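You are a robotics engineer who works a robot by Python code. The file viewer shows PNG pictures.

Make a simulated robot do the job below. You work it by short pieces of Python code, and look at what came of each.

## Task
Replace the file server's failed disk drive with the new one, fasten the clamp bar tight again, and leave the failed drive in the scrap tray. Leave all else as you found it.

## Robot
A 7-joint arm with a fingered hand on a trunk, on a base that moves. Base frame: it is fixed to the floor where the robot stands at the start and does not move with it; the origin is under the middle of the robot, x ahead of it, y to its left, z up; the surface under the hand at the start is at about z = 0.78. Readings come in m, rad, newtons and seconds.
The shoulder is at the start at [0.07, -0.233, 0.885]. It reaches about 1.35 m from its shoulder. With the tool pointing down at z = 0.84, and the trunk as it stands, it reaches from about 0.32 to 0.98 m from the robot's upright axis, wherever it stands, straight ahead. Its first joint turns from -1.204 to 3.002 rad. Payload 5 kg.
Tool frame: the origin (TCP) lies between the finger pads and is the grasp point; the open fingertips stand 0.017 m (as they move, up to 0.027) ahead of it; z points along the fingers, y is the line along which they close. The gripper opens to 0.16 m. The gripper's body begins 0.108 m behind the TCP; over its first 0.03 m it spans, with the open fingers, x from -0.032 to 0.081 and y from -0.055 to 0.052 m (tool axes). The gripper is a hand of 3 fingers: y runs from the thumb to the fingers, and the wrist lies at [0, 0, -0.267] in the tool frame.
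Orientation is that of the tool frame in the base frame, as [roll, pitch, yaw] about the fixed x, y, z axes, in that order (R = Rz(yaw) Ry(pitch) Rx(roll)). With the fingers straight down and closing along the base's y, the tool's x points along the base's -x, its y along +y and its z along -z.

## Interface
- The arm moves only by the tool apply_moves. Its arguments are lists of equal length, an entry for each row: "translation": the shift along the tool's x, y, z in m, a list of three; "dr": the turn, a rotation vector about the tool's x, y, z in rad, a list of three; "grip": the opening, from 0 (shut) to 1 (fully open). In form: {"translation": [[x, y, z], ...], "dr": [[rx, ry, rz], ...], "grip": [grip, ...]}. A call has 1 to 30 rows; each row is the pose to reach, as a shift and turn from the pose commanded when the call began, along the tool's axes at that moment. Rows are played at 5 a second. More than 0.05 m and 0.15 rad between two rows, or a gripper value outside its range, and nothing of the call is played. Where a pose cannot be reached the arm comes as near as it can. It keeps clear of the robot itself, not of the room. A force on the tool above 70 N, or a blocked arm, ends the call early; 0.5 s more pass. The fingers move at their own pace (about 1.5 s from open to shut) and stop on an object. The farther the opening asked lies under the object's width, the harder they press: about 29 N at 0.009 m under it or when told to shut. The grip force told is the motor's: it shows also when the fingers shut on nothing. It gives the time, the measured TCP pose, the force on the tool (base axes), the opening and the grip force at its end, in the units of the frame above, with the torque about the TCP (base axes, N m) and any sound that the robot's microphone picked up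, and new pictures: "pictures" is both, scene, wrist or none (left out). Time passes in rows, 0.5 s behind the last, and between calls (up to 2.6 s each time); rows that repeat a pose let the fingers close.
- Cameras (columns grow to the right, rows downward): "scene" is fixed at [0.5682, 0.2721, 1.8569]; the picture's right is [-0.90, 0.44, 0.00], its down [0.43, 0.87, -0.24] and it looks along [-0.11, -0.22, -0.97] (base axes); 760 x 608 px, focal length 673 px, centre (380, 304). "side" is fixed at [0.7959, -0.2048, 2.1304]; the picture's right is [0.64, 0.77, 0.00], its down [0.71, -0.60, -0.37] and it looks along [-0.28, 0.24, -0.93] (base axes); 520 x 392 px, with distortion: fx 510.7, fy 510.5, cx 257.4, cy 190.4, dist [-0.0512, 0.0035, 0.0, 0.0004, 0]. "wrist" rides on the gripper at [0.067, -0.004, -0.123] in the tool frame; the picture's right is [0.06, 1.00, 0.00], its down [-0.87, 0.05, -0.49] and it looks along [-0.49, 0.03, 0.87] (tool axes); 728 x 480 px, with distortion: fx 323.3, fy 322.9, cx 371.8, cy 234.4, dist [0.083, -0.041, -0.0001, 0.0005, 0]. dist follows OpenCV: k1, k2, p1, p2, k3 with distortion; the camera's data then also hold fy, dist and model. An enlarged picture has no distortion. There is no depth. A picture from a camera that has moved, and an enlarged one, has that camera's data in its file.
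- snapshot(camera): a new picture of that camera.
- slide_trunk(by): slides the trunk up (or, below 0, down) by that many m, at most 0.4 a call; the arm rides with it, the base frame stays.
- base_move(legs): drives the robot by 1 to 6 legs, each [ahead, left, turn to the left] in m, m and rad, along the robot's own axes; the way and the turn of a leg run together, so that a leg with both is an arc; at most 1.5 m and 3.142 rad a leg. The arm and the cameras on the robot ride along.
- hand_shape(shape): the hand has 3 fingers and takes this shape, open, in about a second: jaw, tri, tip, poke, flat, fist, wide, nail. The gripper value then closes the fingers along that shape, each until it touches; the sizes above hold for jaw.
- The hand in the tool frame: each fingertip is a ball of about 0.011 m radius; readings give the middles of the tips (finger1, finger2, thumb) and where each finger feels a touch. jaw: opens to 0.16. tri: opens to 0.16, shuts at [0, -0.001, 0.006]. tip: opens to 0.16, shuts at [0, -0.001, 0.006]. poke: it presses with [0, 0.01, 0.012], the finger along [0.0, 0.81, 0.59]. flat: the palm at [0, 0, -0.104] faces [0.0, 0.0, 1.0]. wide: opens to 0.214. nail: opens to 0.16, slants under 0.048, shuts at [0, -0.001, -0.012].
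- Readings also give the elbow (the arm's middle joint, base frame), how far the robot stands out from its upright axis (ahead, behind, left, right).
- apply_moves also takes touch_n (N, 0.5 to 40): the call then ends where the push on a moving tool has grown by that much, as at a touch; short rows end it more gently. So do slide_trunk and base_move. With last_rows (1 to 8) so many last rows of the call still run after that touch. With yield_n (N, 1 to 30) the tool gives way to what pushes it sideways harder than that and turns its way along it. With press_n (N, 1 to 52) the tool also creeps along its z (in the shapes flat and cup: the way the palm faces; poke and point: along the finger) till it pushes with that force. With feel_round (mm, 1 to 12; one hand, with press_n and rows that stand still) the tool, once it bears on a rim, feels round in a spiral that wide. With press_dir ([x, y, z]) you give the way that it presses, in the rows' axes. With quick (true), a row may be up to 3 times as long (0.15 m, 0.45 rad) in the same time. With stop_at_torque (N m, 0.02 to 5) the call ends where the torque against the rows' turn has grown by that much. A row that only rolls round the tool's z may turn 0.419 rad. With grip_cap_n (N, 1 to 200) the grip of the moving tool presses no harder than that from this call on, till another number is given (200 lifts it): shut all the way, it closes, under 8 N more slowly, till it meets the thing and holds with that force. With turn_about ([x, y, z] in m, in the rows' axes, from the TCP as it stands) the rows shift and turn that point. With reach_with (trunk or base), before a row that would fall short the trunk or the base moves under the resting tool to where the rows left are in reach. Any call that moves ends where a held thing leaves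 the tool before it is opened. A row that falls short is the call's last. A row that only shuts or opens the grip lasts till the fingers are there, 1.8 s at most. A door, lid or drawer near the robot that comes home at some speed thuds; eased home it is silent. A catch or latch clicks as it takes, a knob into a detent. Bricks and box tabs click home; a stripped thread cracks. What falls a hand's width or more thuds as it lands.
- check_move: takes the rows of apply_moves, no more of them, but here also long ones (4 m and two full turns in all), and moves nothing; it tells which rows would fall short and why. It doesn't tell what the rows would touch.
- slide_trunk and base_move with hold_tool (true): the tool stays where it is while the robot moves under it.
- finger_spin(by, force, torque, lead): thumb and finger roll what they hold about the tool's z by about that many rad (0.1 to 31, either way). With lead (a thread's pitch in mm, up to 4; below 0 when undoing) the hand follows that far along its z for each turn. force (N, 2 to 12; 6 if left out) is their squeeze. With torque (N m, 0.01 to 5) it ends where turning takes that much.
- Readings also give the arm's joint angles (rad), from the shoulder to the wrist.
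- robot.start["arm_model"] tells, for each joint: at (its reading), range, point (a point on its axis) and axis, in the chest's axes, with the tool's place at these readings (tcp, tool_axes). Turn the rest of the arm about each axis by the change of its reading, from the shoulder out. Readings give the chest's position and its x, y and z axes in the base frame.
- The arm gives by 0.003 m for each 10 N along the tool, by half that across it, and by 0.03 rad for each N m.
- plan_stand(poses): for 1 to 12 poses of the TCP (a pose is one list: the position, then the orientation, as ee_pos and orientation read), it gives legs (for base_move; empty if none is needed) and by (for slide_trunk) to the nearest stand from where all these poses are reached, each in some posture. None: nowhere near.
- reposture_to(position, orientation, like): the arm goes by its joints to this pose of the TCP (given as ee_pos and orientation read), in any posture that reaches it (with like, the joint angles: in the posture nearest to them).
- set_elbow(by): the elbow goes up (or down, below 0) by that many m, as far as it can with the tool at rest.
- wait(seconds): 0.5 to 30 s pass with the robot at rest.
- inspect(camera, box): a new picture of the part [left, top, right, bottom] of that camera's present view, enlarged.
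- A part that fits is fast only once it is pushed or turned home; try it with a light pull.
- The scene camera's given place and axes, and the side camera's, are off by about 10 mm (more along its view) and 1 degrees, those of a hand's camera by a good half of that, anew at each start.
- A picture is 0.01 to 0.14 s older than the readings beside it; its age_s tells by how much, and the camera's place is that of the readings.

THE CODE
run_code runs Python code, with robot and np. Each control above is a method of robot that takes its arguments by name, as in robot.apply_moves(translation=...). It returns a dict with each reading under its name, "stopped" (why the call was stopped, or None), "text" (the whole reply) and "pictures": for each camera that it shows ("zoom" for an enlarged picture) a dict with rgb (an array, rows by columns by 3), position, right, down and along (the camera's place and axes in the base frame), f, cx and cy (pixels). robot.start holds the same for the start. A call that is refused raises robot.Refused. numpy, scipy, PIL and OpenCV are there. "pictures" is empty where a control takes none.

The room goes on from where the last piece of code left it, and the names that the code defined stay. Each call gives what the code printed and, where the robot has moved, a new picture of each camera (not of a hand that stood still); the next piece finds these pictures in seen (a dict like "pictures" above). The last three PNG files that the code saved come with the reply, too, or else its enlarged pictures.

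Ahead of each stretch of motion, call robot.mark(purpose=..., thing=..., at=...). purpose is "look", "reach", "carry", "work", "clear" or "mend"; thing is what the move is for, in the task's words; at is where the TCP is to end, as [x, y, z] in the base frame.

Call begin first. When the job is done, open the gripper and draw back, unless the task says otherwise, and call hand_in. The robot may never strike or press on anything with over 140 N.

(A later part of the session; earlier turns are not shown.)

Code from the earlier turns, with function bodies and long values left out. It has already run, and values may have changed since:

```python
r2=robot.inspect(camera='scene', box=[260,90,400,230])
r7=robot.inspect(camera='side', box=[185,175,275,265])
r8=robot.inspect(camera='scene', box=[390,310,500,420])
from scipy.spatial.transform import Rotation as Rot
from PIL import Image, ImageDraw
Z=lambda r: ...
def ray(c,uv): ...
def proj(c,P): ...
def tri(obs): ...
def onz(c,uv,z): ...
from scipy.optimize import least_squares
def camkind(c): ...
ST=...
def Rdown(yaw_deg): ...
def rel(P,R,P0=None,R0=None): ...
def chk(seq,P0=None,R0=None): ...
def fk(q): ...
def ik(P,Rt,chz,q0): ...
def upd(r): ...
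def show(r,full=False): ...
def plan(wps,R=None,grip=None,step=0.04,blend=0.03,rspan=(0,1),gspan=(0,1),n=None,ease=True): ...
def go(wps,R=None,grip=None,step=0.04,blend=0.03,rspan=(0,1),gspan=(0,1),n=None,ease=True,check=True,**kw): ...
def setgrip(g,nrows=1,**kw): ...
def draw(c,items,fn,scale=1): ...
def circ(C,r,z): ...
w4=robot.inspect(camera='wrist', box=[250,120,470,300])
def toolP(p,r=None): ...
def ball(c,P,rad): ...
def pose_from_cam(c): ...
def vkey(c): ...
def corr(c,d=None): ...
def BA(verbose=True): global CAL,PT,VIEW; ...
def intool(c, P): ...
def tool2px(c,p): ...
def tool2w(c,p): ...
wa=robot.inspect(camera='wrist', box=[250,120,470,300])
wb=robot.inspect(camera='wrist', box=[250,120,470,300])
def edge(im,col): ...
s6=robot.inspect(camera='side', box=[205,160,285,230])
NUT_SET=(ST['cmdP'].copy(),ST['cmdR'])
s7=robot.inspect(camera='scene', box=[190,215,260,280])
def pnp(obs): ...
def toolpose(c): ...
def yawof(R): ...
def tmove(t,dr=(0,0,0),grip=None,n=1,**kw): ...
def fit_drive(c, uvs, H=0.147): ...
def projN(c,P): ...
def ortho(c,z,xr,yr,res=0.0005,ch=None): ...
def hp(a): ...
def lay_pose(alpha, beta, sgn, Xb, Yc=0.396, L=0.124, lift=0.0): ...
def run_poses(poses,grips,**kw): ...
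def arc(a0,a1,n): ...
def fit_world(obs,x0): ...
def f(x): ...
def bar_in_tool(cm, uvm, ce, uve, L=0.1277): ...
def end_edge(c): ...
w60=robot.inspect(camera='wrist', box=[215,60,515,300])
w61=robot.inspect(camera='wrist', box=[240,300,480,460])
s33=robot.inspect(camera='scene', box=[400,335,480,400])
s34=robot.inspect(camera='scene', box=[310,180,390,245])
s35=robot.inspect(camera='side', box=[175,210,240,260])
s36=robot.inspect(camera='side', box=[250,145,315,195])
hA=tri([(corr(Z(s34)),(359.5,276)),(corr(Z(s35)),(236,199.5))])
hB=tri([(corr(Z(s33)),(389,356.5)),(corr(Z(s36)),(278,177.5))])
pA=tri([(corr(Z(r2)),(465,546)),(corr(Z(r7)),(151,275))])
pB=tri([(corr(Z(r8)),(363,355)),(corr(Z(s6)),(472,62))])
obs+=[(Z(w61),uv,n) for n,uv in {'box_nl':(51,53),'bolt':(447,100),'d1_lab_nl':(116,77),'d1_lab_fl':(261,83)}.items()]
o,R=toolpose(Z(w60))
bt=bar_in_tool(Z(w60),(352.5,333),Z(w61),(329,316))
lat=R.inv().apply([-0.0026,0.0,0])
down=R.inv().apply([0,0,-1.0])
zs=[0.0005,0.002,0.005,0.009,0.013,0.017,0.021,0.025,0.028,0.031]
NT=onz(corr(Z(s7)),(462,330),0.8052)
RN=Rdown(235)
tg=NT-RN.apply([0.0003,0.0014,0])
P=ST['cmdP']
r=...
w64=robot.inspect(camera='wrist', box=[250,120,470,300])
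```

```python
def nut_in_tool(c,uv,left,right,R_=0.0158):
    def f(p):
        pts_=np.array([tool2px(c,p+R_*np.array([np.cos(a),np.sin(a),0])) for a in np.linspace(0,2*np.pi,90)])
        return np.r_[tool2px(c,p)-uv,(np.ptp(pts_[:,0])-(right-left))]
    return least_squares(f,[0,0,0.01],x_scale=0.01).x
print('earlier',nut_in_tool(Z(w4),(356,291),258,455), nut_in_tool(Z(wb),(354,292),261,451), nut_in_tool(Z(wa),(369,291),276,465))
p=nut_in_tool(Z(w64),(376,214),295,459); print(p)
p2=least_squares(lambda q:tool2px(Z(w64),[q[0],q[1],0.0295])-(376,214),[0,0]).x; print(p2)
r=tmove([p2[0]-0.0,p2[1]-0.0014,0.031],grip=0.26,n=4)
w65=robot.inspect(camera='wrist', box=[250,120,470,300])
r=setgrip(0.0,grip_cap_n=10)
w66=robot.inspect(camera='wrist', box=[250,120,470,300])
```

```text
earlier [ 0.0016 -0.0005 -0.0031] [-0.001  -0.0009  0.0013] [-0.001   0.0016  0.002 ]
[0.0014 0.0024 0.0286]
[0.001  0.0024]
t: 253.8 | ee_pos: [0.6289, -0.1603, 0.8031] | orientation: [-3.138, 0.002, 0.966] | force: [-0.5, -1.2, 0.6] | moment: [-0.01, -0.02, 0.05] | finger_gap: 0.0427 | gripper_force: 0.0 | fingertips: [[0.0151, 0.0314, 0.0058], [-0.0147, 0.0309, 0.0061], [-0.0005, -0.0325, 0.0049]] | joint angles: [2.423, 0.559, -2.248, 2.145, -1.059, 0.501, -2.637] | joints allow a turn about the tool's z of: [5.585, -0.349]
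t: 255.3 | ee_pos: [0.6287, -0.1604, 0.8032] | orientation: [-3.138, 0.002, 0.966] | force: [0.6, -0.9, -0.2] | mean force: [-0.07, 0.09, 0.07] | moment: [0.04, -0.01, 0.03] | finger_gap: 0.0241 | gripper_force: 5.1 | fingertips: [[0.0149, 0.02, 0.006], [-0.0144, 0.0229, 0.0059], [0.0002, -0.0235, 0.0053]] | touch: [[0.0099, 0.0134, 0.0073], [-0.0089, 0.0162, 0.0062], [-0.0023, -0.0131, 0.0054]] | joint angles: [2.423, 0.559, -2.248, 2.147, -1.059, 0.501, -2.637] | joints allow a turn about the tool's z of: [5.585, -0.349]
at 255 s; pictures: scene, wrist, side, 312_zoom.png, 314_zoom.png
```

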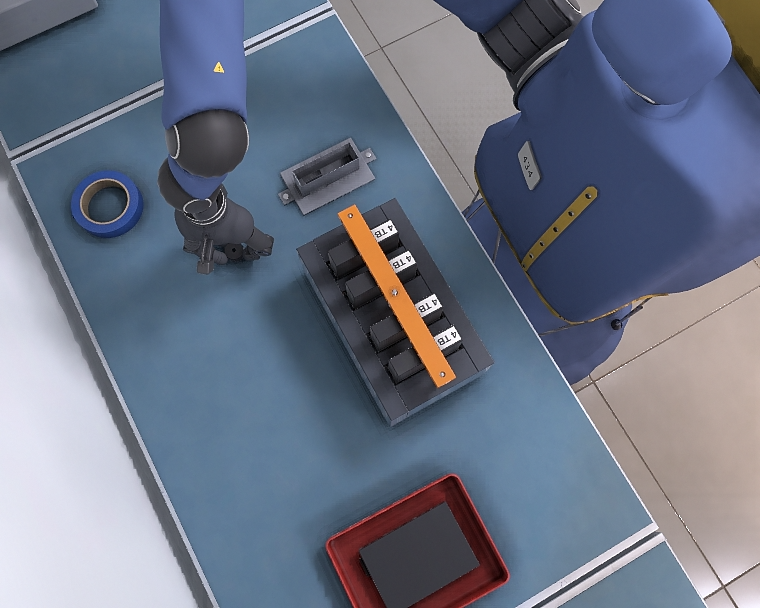

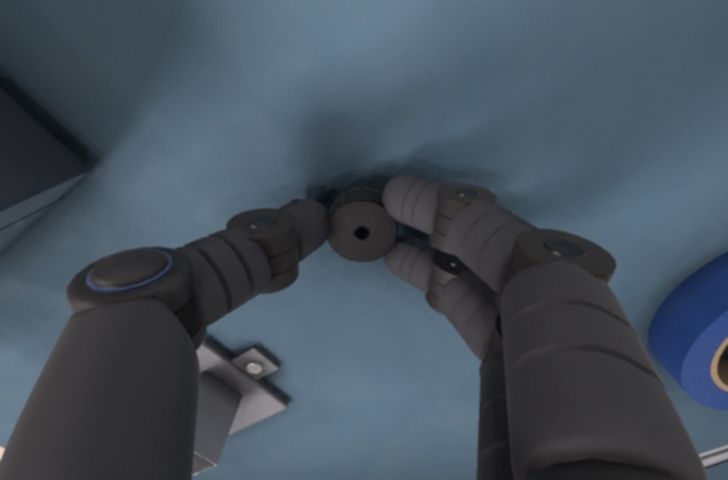

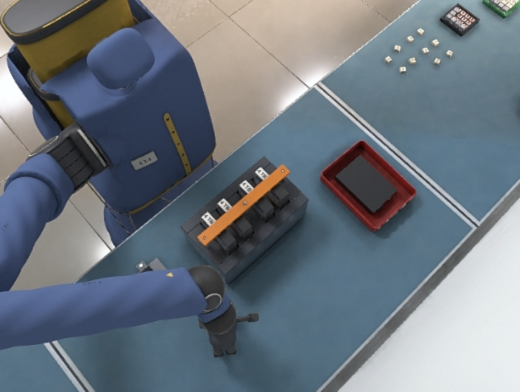

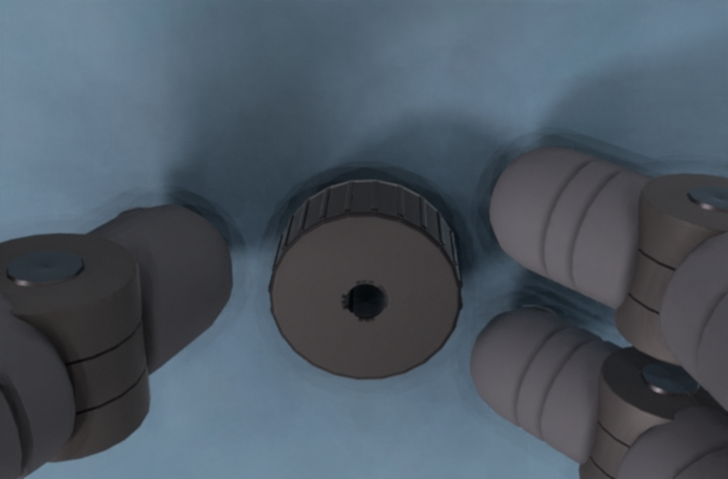

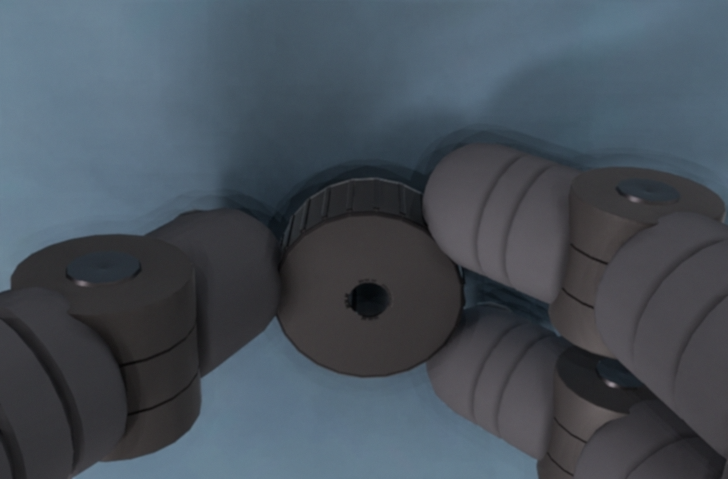

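```python
robot.mark(purpose='carry',thing='clamp nut',at=[0.4477,0.0577,0.998])
r=tmove([0,0,-0.012],n=3)
assert r['stopped'] is None and 0.012<r['finger_gap']<0.027 and r['gripper_force']>7
RS=Rdown(270)
tg=PT['stud']-RS.apply([0.0,0.0014,0]); tg[2]=1.011
P=ST['cmdP']
r=go([[P[0],P[1],0.96],[0.56,-0.07,1.04],[tg[0],tg[1],1.04],tg],R=RS,grip=0.0,blend=[0.06,0.05,0.02],rspan=(0.1,0.85),step=0.035)
w67=robot.inspect(camera='wrist', box=[250,120,470,300])
w68=robot.inspect(camera='wrist', box=[230,0,510,180])
w69=robot.inspect(camera='wrist', box=[250,260,490,420])
s39=robot.inspect(camera='scene', box=[355,255,435,320])
s40=robot.inspect(camera='side', box=[212,175,277,225])
for w in (w68,w69):
    c=corr(Z(w)); print({n:proj(c,PT[n]).round(0).tolist() for n in PT if 0<proj(c,PT[n])[0]<728 and 0<proj(c,PT[n])[1]<480})
Image.fromarray(Z(w67)['rgb']).save('a.png');Image.fromarray(np.vstack([Z(w68)['rgb'],Z(w69)['rgb']])).save('b.png')
im=Image.new('RGB',(1280,608)); im.paste(Image.fromarray(Z(s39)['rgb']),(0,0)); im.paste(Image.fromarray(Z(s40)['rgb']),(760,0)); im.save('c.png')
```

```text
t: 256.3 | ee_pos: [0.629, -0.1608, 0.8143] | orientation: [-3.138, 0.002, 0.968] | force: [-0.7, 0.2, -0.3] | moment: [0.01, 0.0, -0.03] | finger_gap: 0.0231 | gripper_force: 7.3 | fingertips: [[0.0149, 0.02, 0.006], [-0.0146, 0.022, 0.0069], [0.0013, -0.0215, 0.0036]] | touch: [[0.0094, 0.0127, 0.0052], [-0.0091, 0.0171, 0.0059], [-0.0013, -0.0137, 0.0047]] | joint angles: [2.436, 0.56, -2.241, 2.14, -1.07, 0.522, -2.644] | joints allow a turn about the tool's z of: [5.585, -0.349]
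t: 259.8 | ee_pos: [0.4453, 0.0592, 1.0113] | orientation: [3.138, 0.004, 1.57] | force: [0.4, 0.6, 0.0] | moment: [-0.02, -0.02, 0.02] | finger_gap: 0.0221 | gripper_force: 10.5 | fingertips: [[0.0149, 0.0183, 0.0063], [-0.0146, 0.022, 0.0069], [0.0013, -0.0215, 0.0036]] | touch: [[0.01, 0.0125, 0.0062], [-0.0095, 0.0154, 0.0055], [-0.0007, -0.0132, 0.005]] | joint angles: [2.665, 0.321, -1.812, 2.154, -1.014, 0.915, -2.74] | joints allow a turn about the tool's z of: [5.76, -0.349]
{'d3_fl': [593.0, 380.0], 'd3_fr': [611.0, 250.0], 'd3_nl': [107.0, 374.0], 'd3_nr': [89.0, 245.0], 'd3_lab_fl': [268.0, 361.0], 'd3_lab_nl': [113.0, 358.0], 'd3_lab_nr': [98.0, 253.0], 'd3_lab_fr': [263.0, 256.0], 'd4_fl': [633.0, 89.0], 'd4_nl': [68.0, 81.0], 'd4_lab_fl': [256.0, 60.0], 'd4_lab_nl': [73.0, 59.0]}
{'pinA': [348.0, 282.0], 'box_nl': [78.0, 149.0], 'bolt': [456.0, 192.0], 'barA_n': [293.0, 312.0], 'barA_f': [403.0, 312.0], 'd1_fr': [570.0, 86.0], 'd1_nr': [125.0, 86.0], 'd1_lab_nr': [130.0, 92.0], 'd1_lab_fr': [274.0, 93.0], 'd1_lab_fl': [279.0, 159.0], 'd1_lab_nl': [142.0, 160.0]}
at 260 s; pictures: scene, wrist, side, a.png, b.png, c.png
```

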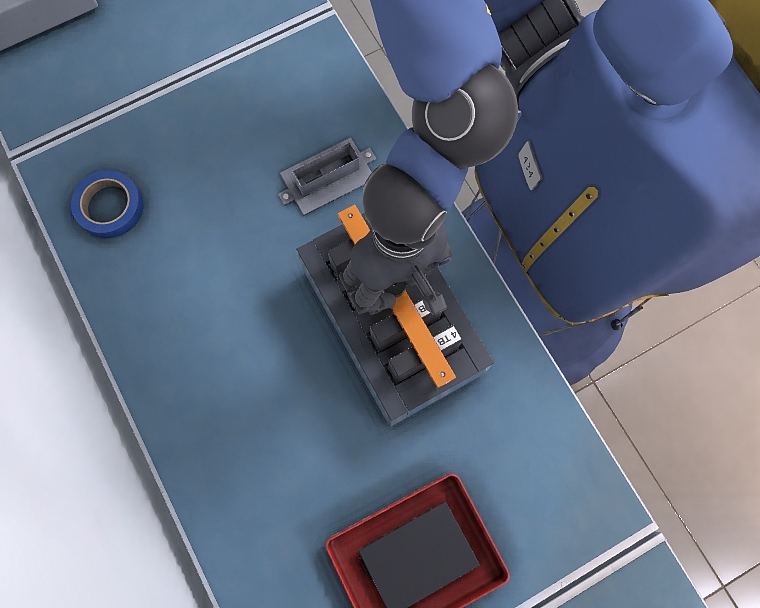

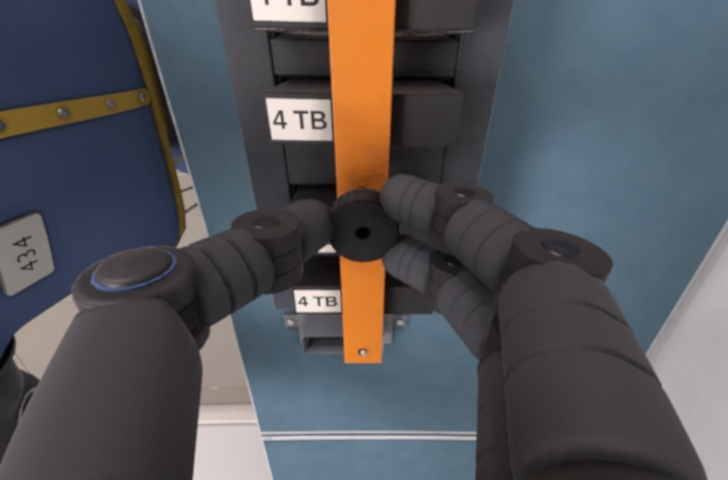

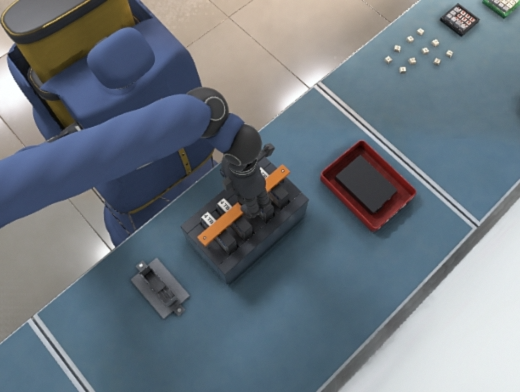

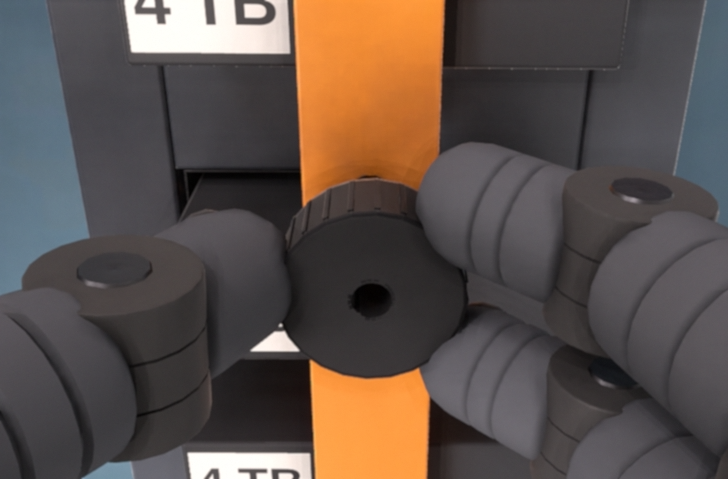

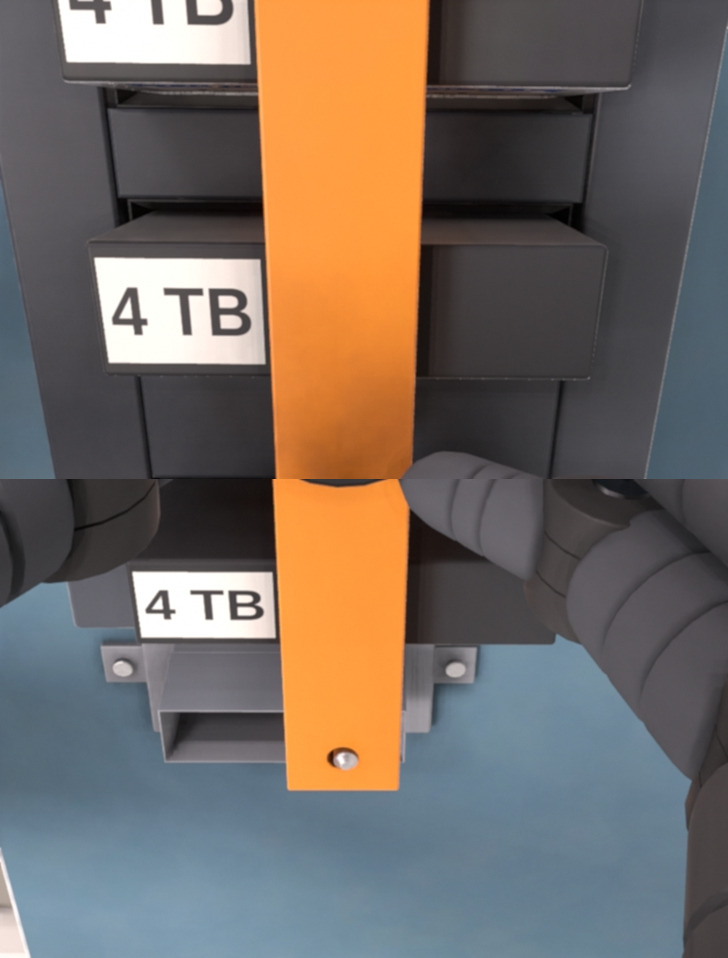

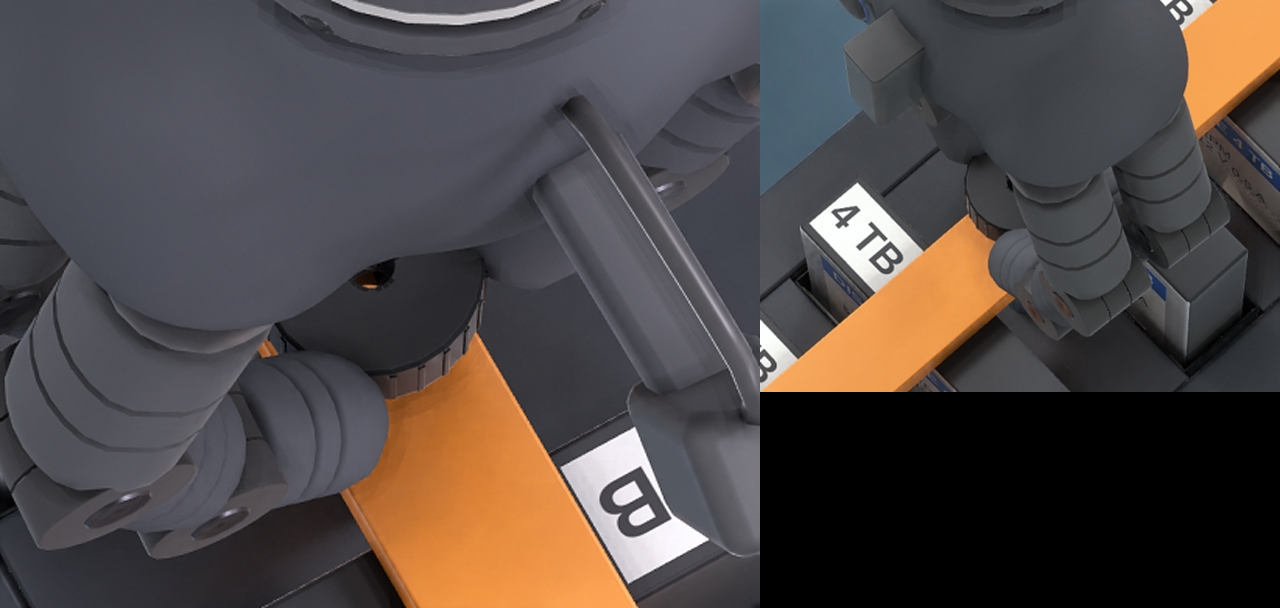

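```python
obs=[(Z(w68),uv,n) for n,uv in {'d3_fl':(590,379),'d3_fr':(607,247),'d3_nl':(104,375),'d3_nr':(87,242),'d3_lab_fl':(266,364),'d3_lab_nl':(109,363),'d4_fl':(630,88),'d4_nl':(65,81)}.items() if 'lab' not in n]
obs+=[(Z(w69),uv,n) for n,uv in {'pinA':(345,280),'box_nl':(76,147),'bolt':(455,190),'d1_lab_nl':(140,158),'d1_lab_fl':(276,158),'d1_lab_fr':(273,93)}.items()]
pnp(obs)
o,R=toolpose(Z(w67)); print('tool',o,yawof(R),R.apply([0,0,1]))
nt=tri([(corr(Z(w67)),(372,300)),(corr(Z(s39)),(373,272))]); print(nt,intool(Z(w67),nt[0]),'stud',PT['stud'],PT['nut'])
for z in (1.011,1.012,1.013,1.014): print(z,onz(corr(Z(s39)),(373,272),z),onz(corr(Z(w67)),(372,300),z))
N=nt[0]; it=[(circ(N,0.0158,N[2]),'lime'),(circ(N,0.0158,N[2]-0.014),'yellow'),(circ(N,0.0034,N[2]),'lime'),(circ(PT['stud'],0.004,0.969),'cyan')]
draw(Z(w67),it,'a.png'); draw(Z(s39),it,'b.png'); draw(Z(s40),it,'c.png')
```

```text
pnp [ 0.0006  0.     -0.0001 -0.0013 -0.0002  0.0002] rms 1.071468958519931
tool [0.4456 0.0571 1.0115] -90.06637539193247 [ 0.0011 -0.0031 -1.    ]
(array([0.4483, 0.0575, 1.0144]), array([0.0007, 0.0007])) [ 0.0004  0.0027 -0.0028] stud [0.4477 0.0577 0.98  ] [0.4475 0.0578 0.9923]
1.011 [0.4484 0.057  1.011 ] [0.4477 0.0552 1.011 ]
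1.012 [0.4486 0.0573 1.012 ] [0.4477 0.0558 1.012 ]
1.013 [0.4487 0.0575 1.013 ] [0.4477 0.0563 1.013 ]
1.014 [0.4488 0.0578 1.014 ] [0.4477 0.0569 1.014 ]
at 260 s; pictures: a.png, b.png, c.png
```

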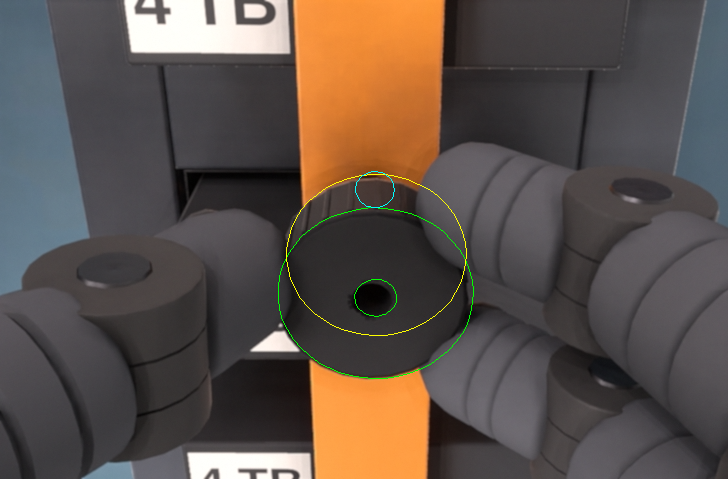

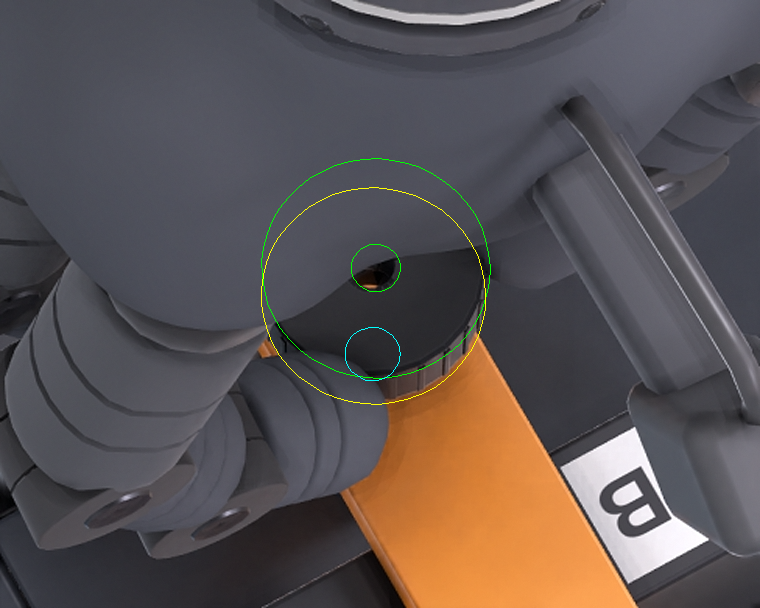

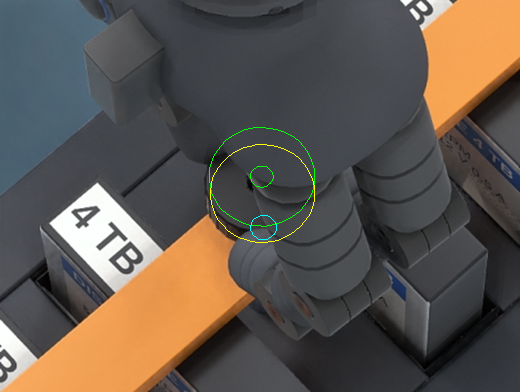

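```python
N=np.array([0.4476,0.0561,1.0132]); it=[(circ(N,0.0156,N[2]),'lime'),(circ(N,0.0156,N[2]-0.014),'yellow'),(circ(N,0.0034,N[2]),'lime')]
def bright(c):
    d=dict(c); d['rgb']=np.clip((c['rgb']/255.)**0.6*270,0,255).astype(np.uint8); return d
s41=robot.inspect(camera='side', box=[228,186,262,212])
draw(bright(Z(w67)),it,'a.png'); draw(bright(Z(s39)),it,'b.png'); draw(bright(Z(s41)),it,'c.png')
```

```text
at 260 s; pictures: a.png, b.png, c.png
```

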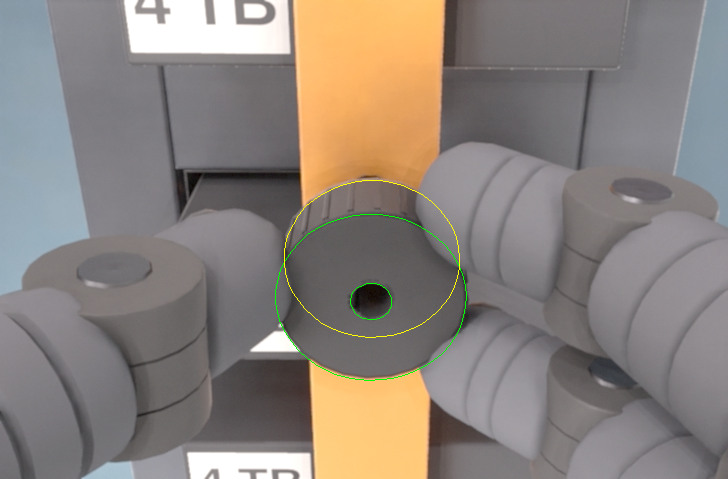

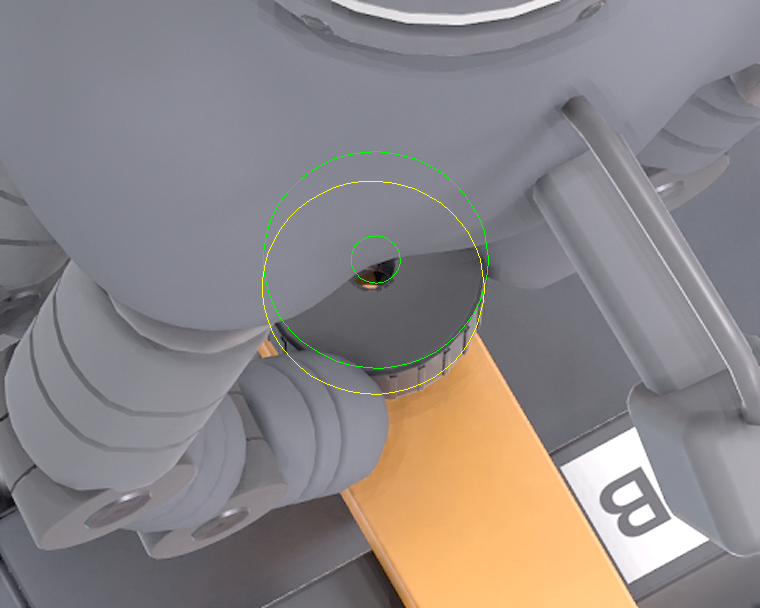

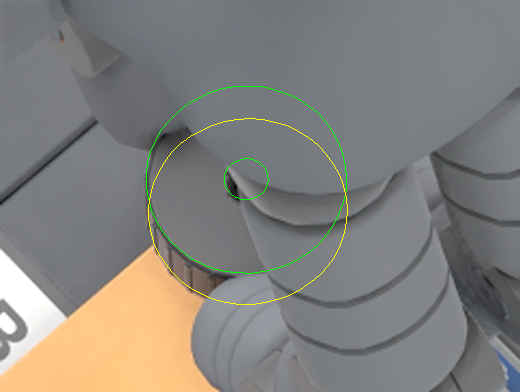

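```python
lat=R.inv().apply([-0.0001,0.0011,0]); down=R.inv().apply([0,0,-1.0])
zs=[0.003,0.006,0.008,0.010,0.012,0.014,0.016,0.018,0.020,0.022]
r=upd(robot.apply_moves(translation=[(lat+down*z).tolist() for z in zs],dr=[[0,0,0]]*len(zs),grip=[0.0]*len(zs),touch_n=3)); show(r)
w70=robot.inspect(camera='wrist', box=[250,120,470,300])
s42=robot.inspect(camera='scene', box=[340,240,450,330])
```

```text
t: 262.0 | ee_pos: [0.4459, 0.0603, 0.9948] | orientation: [3.139, 0.004, 1.57] | force: [-2.7, -2.0, 0.0] | moment: [-0.06, -0.04, -0.03] | finger_gap: 0.0221 | gripper_force: 10.0 | fingertips: [[0.0149, 0.0183, 0.0063], [-0.0146, 0.022, 0.0069], [0.0, -0.0219, 0.0051]] | touch: [[0.0106, 0.0118, 0.0063], [-0.0096, 0.016, 0.0061], [-0.0017, -0.013, 0.0056]] | joint angles: [2.649, 0.316, -1.819, 2.173, -0.993, 0.883, -2.716] | joints allow a turn about the tool's z of: [5.76, -0.349] | stopped in row 9: the force on the tool changed by as much as was asked; the commanded pose now lies on the row's line, as far along as the tool got
at 262 s; pictures: scene, wrist, side, 327_zoom.png, 328_zoom.png
```

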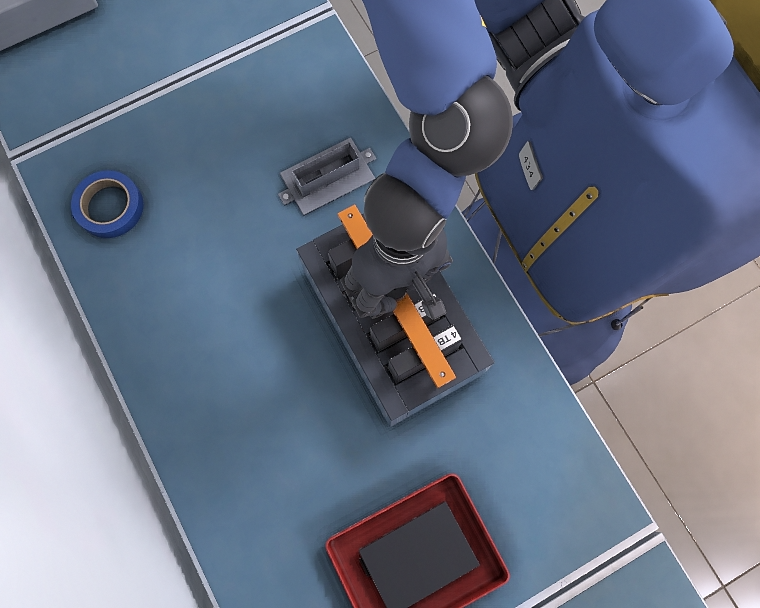

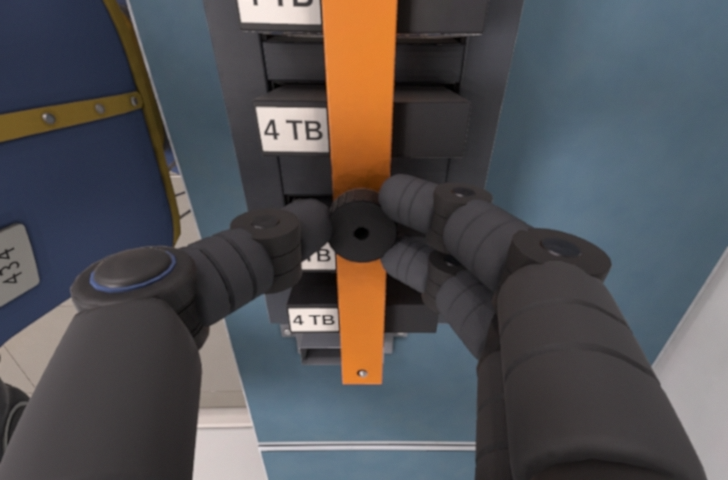

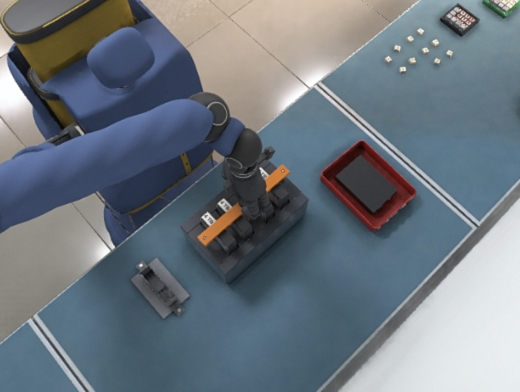

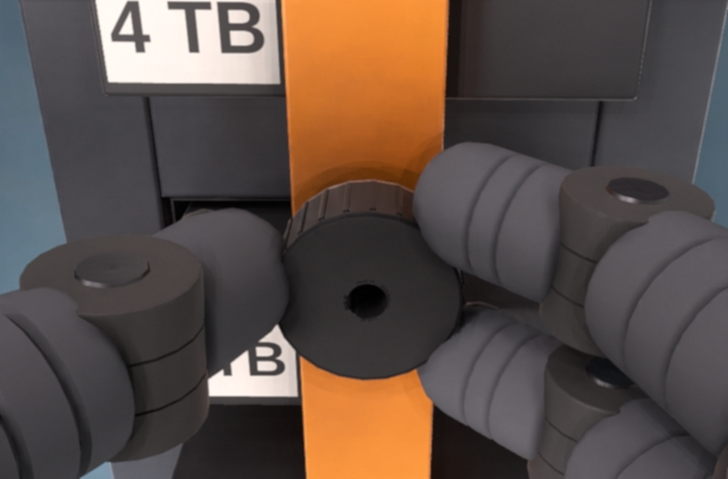

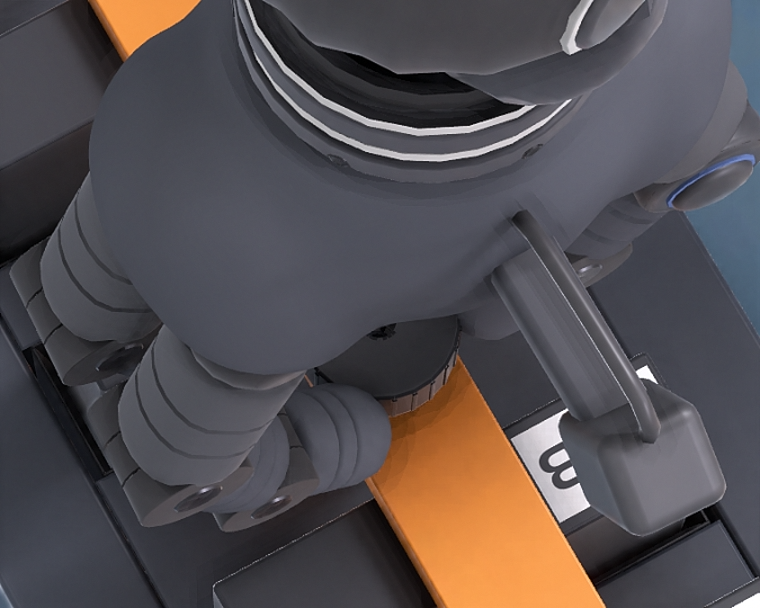

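```python
robot.mark(purpose='work',thing='clamp nut',at=[0.4477,0.0577,0.991])
r=upd(robot.finger_spin(by=31,force=10,torque=0.3,lead=1.0)); show(r,True)
w71=robot.inspect(camera='wrist', box=[250,120,470,300])
s43=robot.inspect(camera='scene', box=[340,240,450,330])
w72=robot.inspect(camera='wrist', box=[315,185,405,270])
```

```text
t: 322.9
ee_pos: [0.4475, 0.0577, 0.9898]
orientation: [-3.135, 0.0, 2.437]
force: [0.1, -0.3, 0.4]
mean force: [-0.83, -0.19, 0.08]
moment: [-0.01, -0.02, 0.03]
finger_gap: 0.0314
gripper_force: 0.0
shape: tip
fingertips: [[0.0148, 0.0262, 0.0065], [-0.0152, 0.0262, 0.0057], [0.0002, -0.0269, 0.0053]]
joint angles: [2.307, 0.325, -1.431, 2.15, -1.459, 0.785, 2.627]
elbow: [0.4682, -0.3779, 1.3382]
trunk travel left (down, up): [-0.357, 0.583]
robot x, y, heading: [-0.0006, 0.0006, -0.006]
stands out: [0.57, 0.28, 0.28, 0.46]
chest position: [0.0056, -0.0025, 0.9665]
chest axes: [[1.0, 0.0, -0.0035], [0.0, 1.0, 0.0023], [0.0035, -0.0023, 1.0]]
fingers rolled: 21.118
strokes: 7
at 323 s; pictures: scene, wrist, side, 331_zoom.png, 332_zoom.png, 333_zoom.png
```

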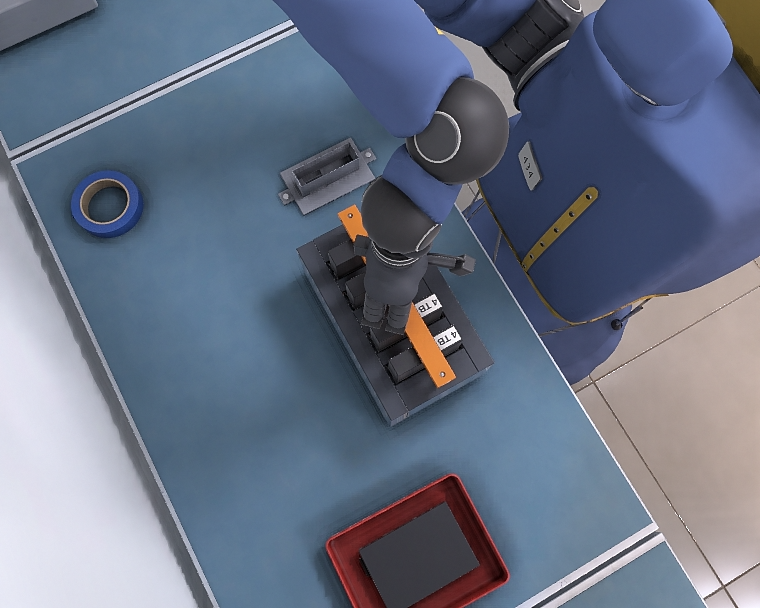

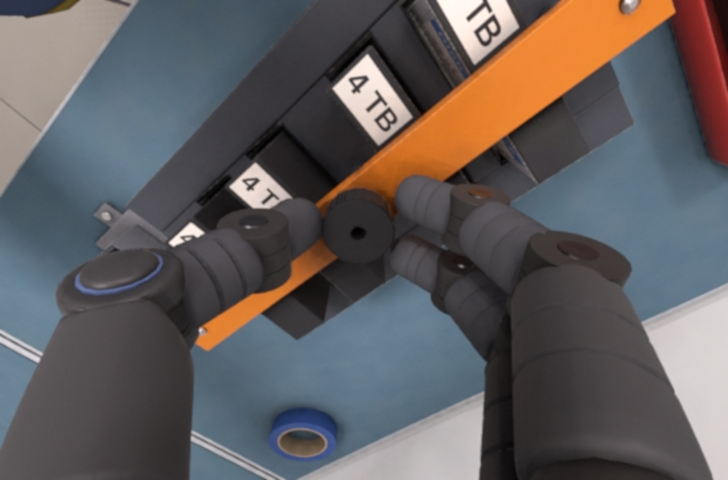

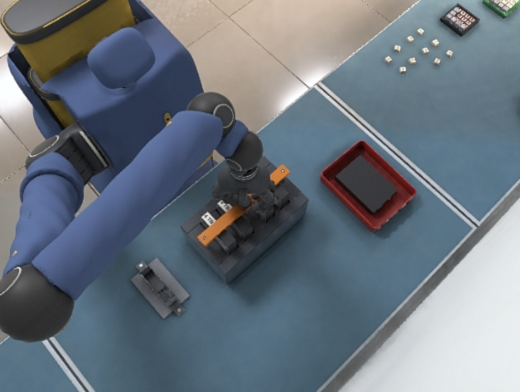

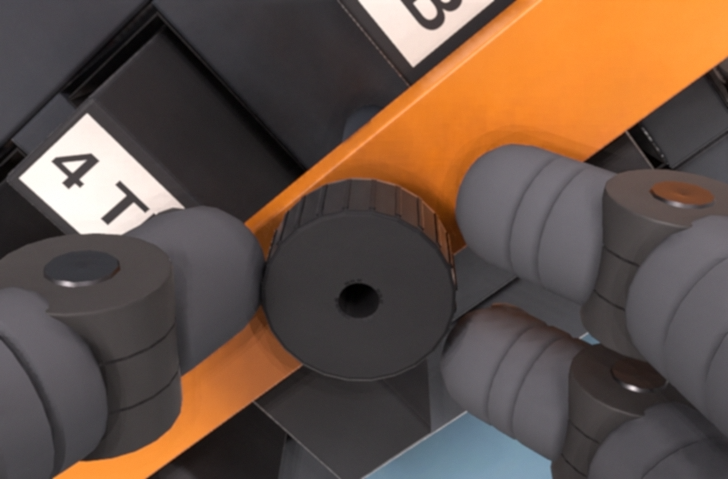

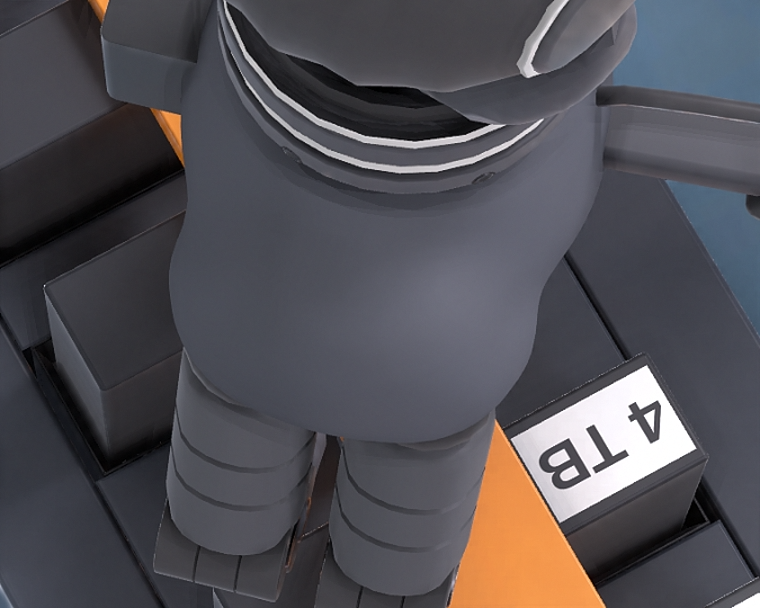

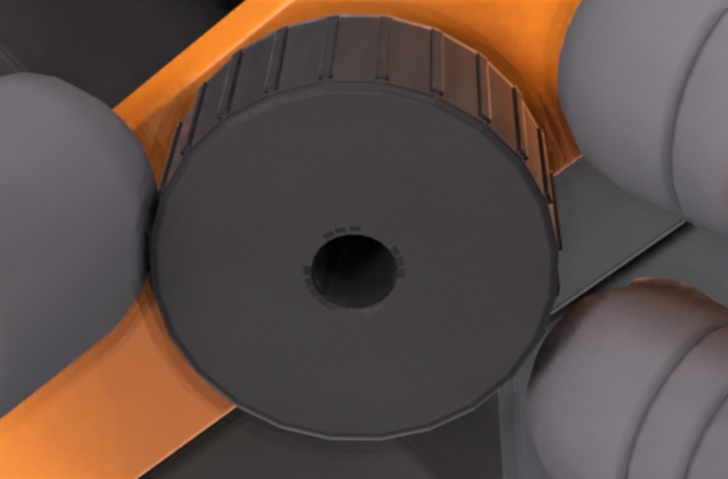

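```python
print(r['stopped'])
c=corr(Z(w72)); N=PT['nut']; o_,d_=ray(c,(355,271)); t_=((N[:2]-o_[:2])@d_[:2])/(d_[:2]@d_[:2]); print('nut top',o_+t_*d_)
r=upd(robot.finger_spin(by=9,force=10,torque=0.3,lead=1.0)); show(r,True)
w73=robot.inspect(camera='wrist', box=[250,120,470,300])
s44=robot.inspect(camera='scene', box=[340,240,450,330])
w74=robot.inspect(camera='wrist', box=[315,185,405,270])
```

```text
None
nut top [0.4474 0.0577 0.9942]
t: 365.2
ee_pos: [0.4477, 0.058, 0.9885]
orientation: [3.139, -0.007, -0.368]
force: [0.1, 0.6, 0.8]
mean force: [0.47, 0.46, 0.0]
moment: [0.04, -0.01, -0.04]
finger_gap: 0.0304
gripper_force: 0.1
shape: tip
fingertips: [[0.0148, 0.0262, 0.0065], [-0.0152, 0.0262, 0.0057], [0.0002, -0.0269, 0.0053]]
touch: [-, -, [0.002, -0.0164, 0.005]]
joint angles: [2.311, 0.323, -1.436, 2.157, -1.454, 0.777, -0.845]
elbow: [0.4695, -0.3763, 1.3363]
trunk travel left (down, up): [-0.357, 0.583]
robot x, y, heading: [-0.0006, 0.0006, -0.006]
stands out: [0.569, 0.28, 0.28, 0.46]
chest position: [0.0056, -0.0025, 0.9665]
chest axes: [[1.0, 0.0, -0.0035], [0.0, 1.0, 0.0022], [0.0035, -0.0022, 1.0]]
fingers rolled: 6.877
strokes: 5
stopped: the twist at the wrist rose to the torque asked for
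at 365 s; pictures: scene, wrist, side, 336_zoom.png, 337_zoom.png, 338_zoom.png
```

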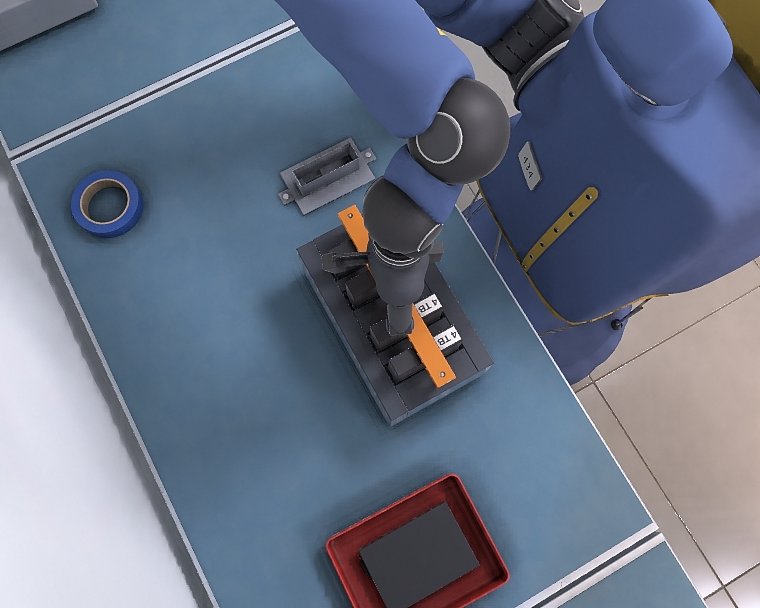

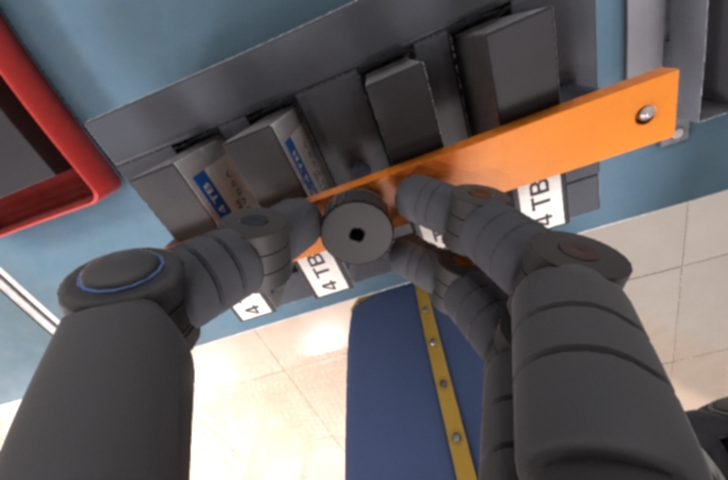

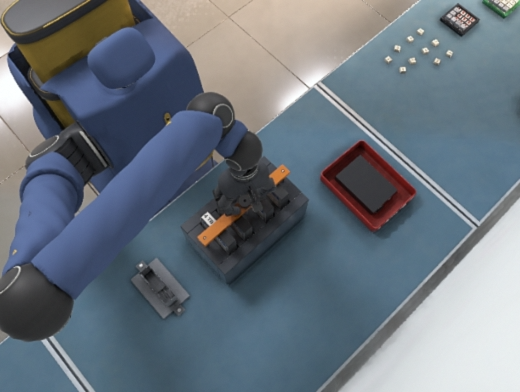

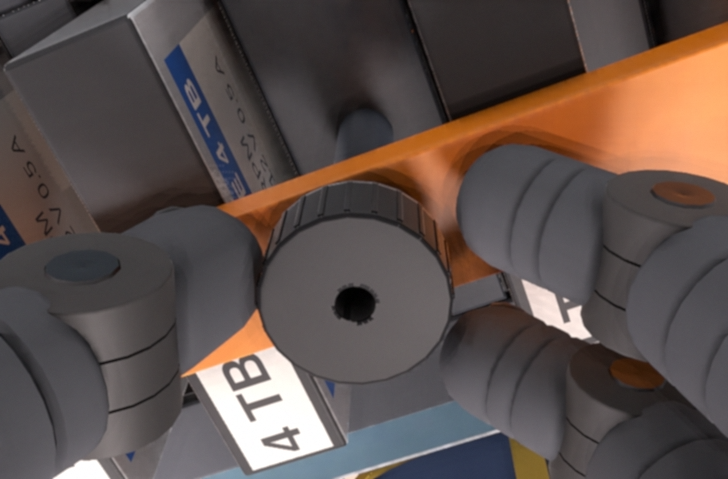

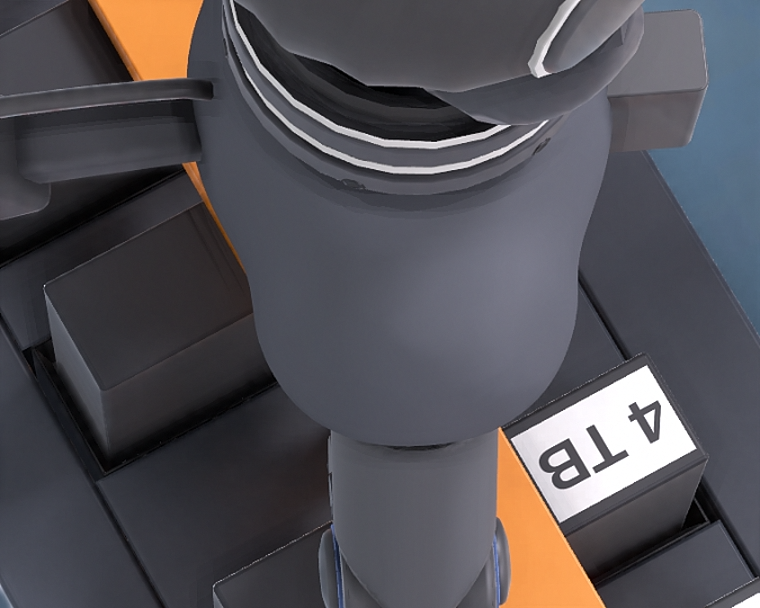

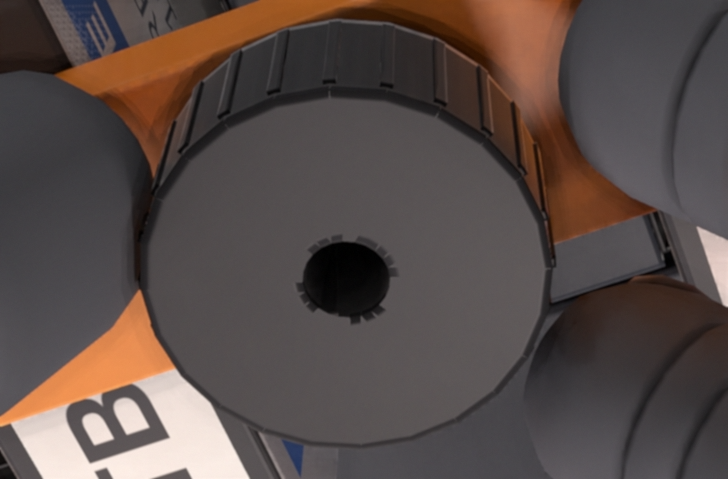

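```python
robot.mark(purpose='work',thing='clamp nut',at=[0.4477,0.0577,0.989])
ST['grip']=0.19
r=upd(robot.apply_moves(translation=[[0,-0.001,0]]*4,dr=[[0,0,0]]*4,grip=[0.0]*4,grip_cap_n=20)); ST['grip']=0.0; show(r)
w75=robot.inspect(camera='wrist', box=[315,185,405,270]); ya=yawof(ST['cmdR'])
n=20
r=upd(robot.apply_moves(translation=[[0,0,0]]*n,dr=[[0,0,0.03*(i+1)] for i in range(n)],grip=[0.0]*n,stop_at_torque=0.45,turn_about=[0,0.0012,0])); show(r)
print('turned deg',ya-yawof(ST['cmdR']))
w76=robot.inspect(camera='wrist', box=[315,185,405,270])
```

```text
t: 366.5 | ee_pos: [0.4479, 0.0585, 0.9878] | orientation: [3.137, -0.007, -0.366] | force: [-1.3, 0.4, 0.7] | mean force: [-0.1, 0.01, -0.12] | moment: [-0.02, 0.02, 0.08] | finger_gap: 0.0221 | gripper_force: 18.5 | fingertips: [[0.0151, 0.0186, 0.0064], [-0.015, 0.0181, 0.0064], [0.0003, -0.0239, 0.004]] | touch: [[0.0102, 0.0133, 0.0061], [-0.0109, 0.0115, 0.0062], [0.0021, -0.0145, 0.0044]] | joint angles: [2.334, 0.325, -1.463, 2.157, -1.422, 0.785, -0.843] | joints allow a turn about the tool's z of: [3.84, -2.094]
t: 372.4 | ee_pos: [0.4491, 0.0567, 0.9875] | orientation: [-3.141, -0.011, -0.951] | force: [4.7, -5.3, -0.6] | moment: [-0.03, -0.01, 0.48] | finger_gap: 0.0199 | gripper_force: 20.4 | fingertips: [[0.0154, 0.0154, 0.0059], [-0.015, 0.0184, 0.0064], [0.0001, -0.0235, 0.0048]] | touch: [[0.01, 0.0098, 0.005], [-0.0098, 0.0138, 0.0062], [0.0002, -0.014, 0.0039]] | joint angles: [2.496, 0.332, -1.653, 2.169, -1.204, 0.831, -0.232] | joints allow a turn about the tool's z of: [3.142, -2.793]
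turned deg 33.518031015153156
at 372 s; pictures: scene, wrist, side, 341_zoom.png, 343_zoom.png
```

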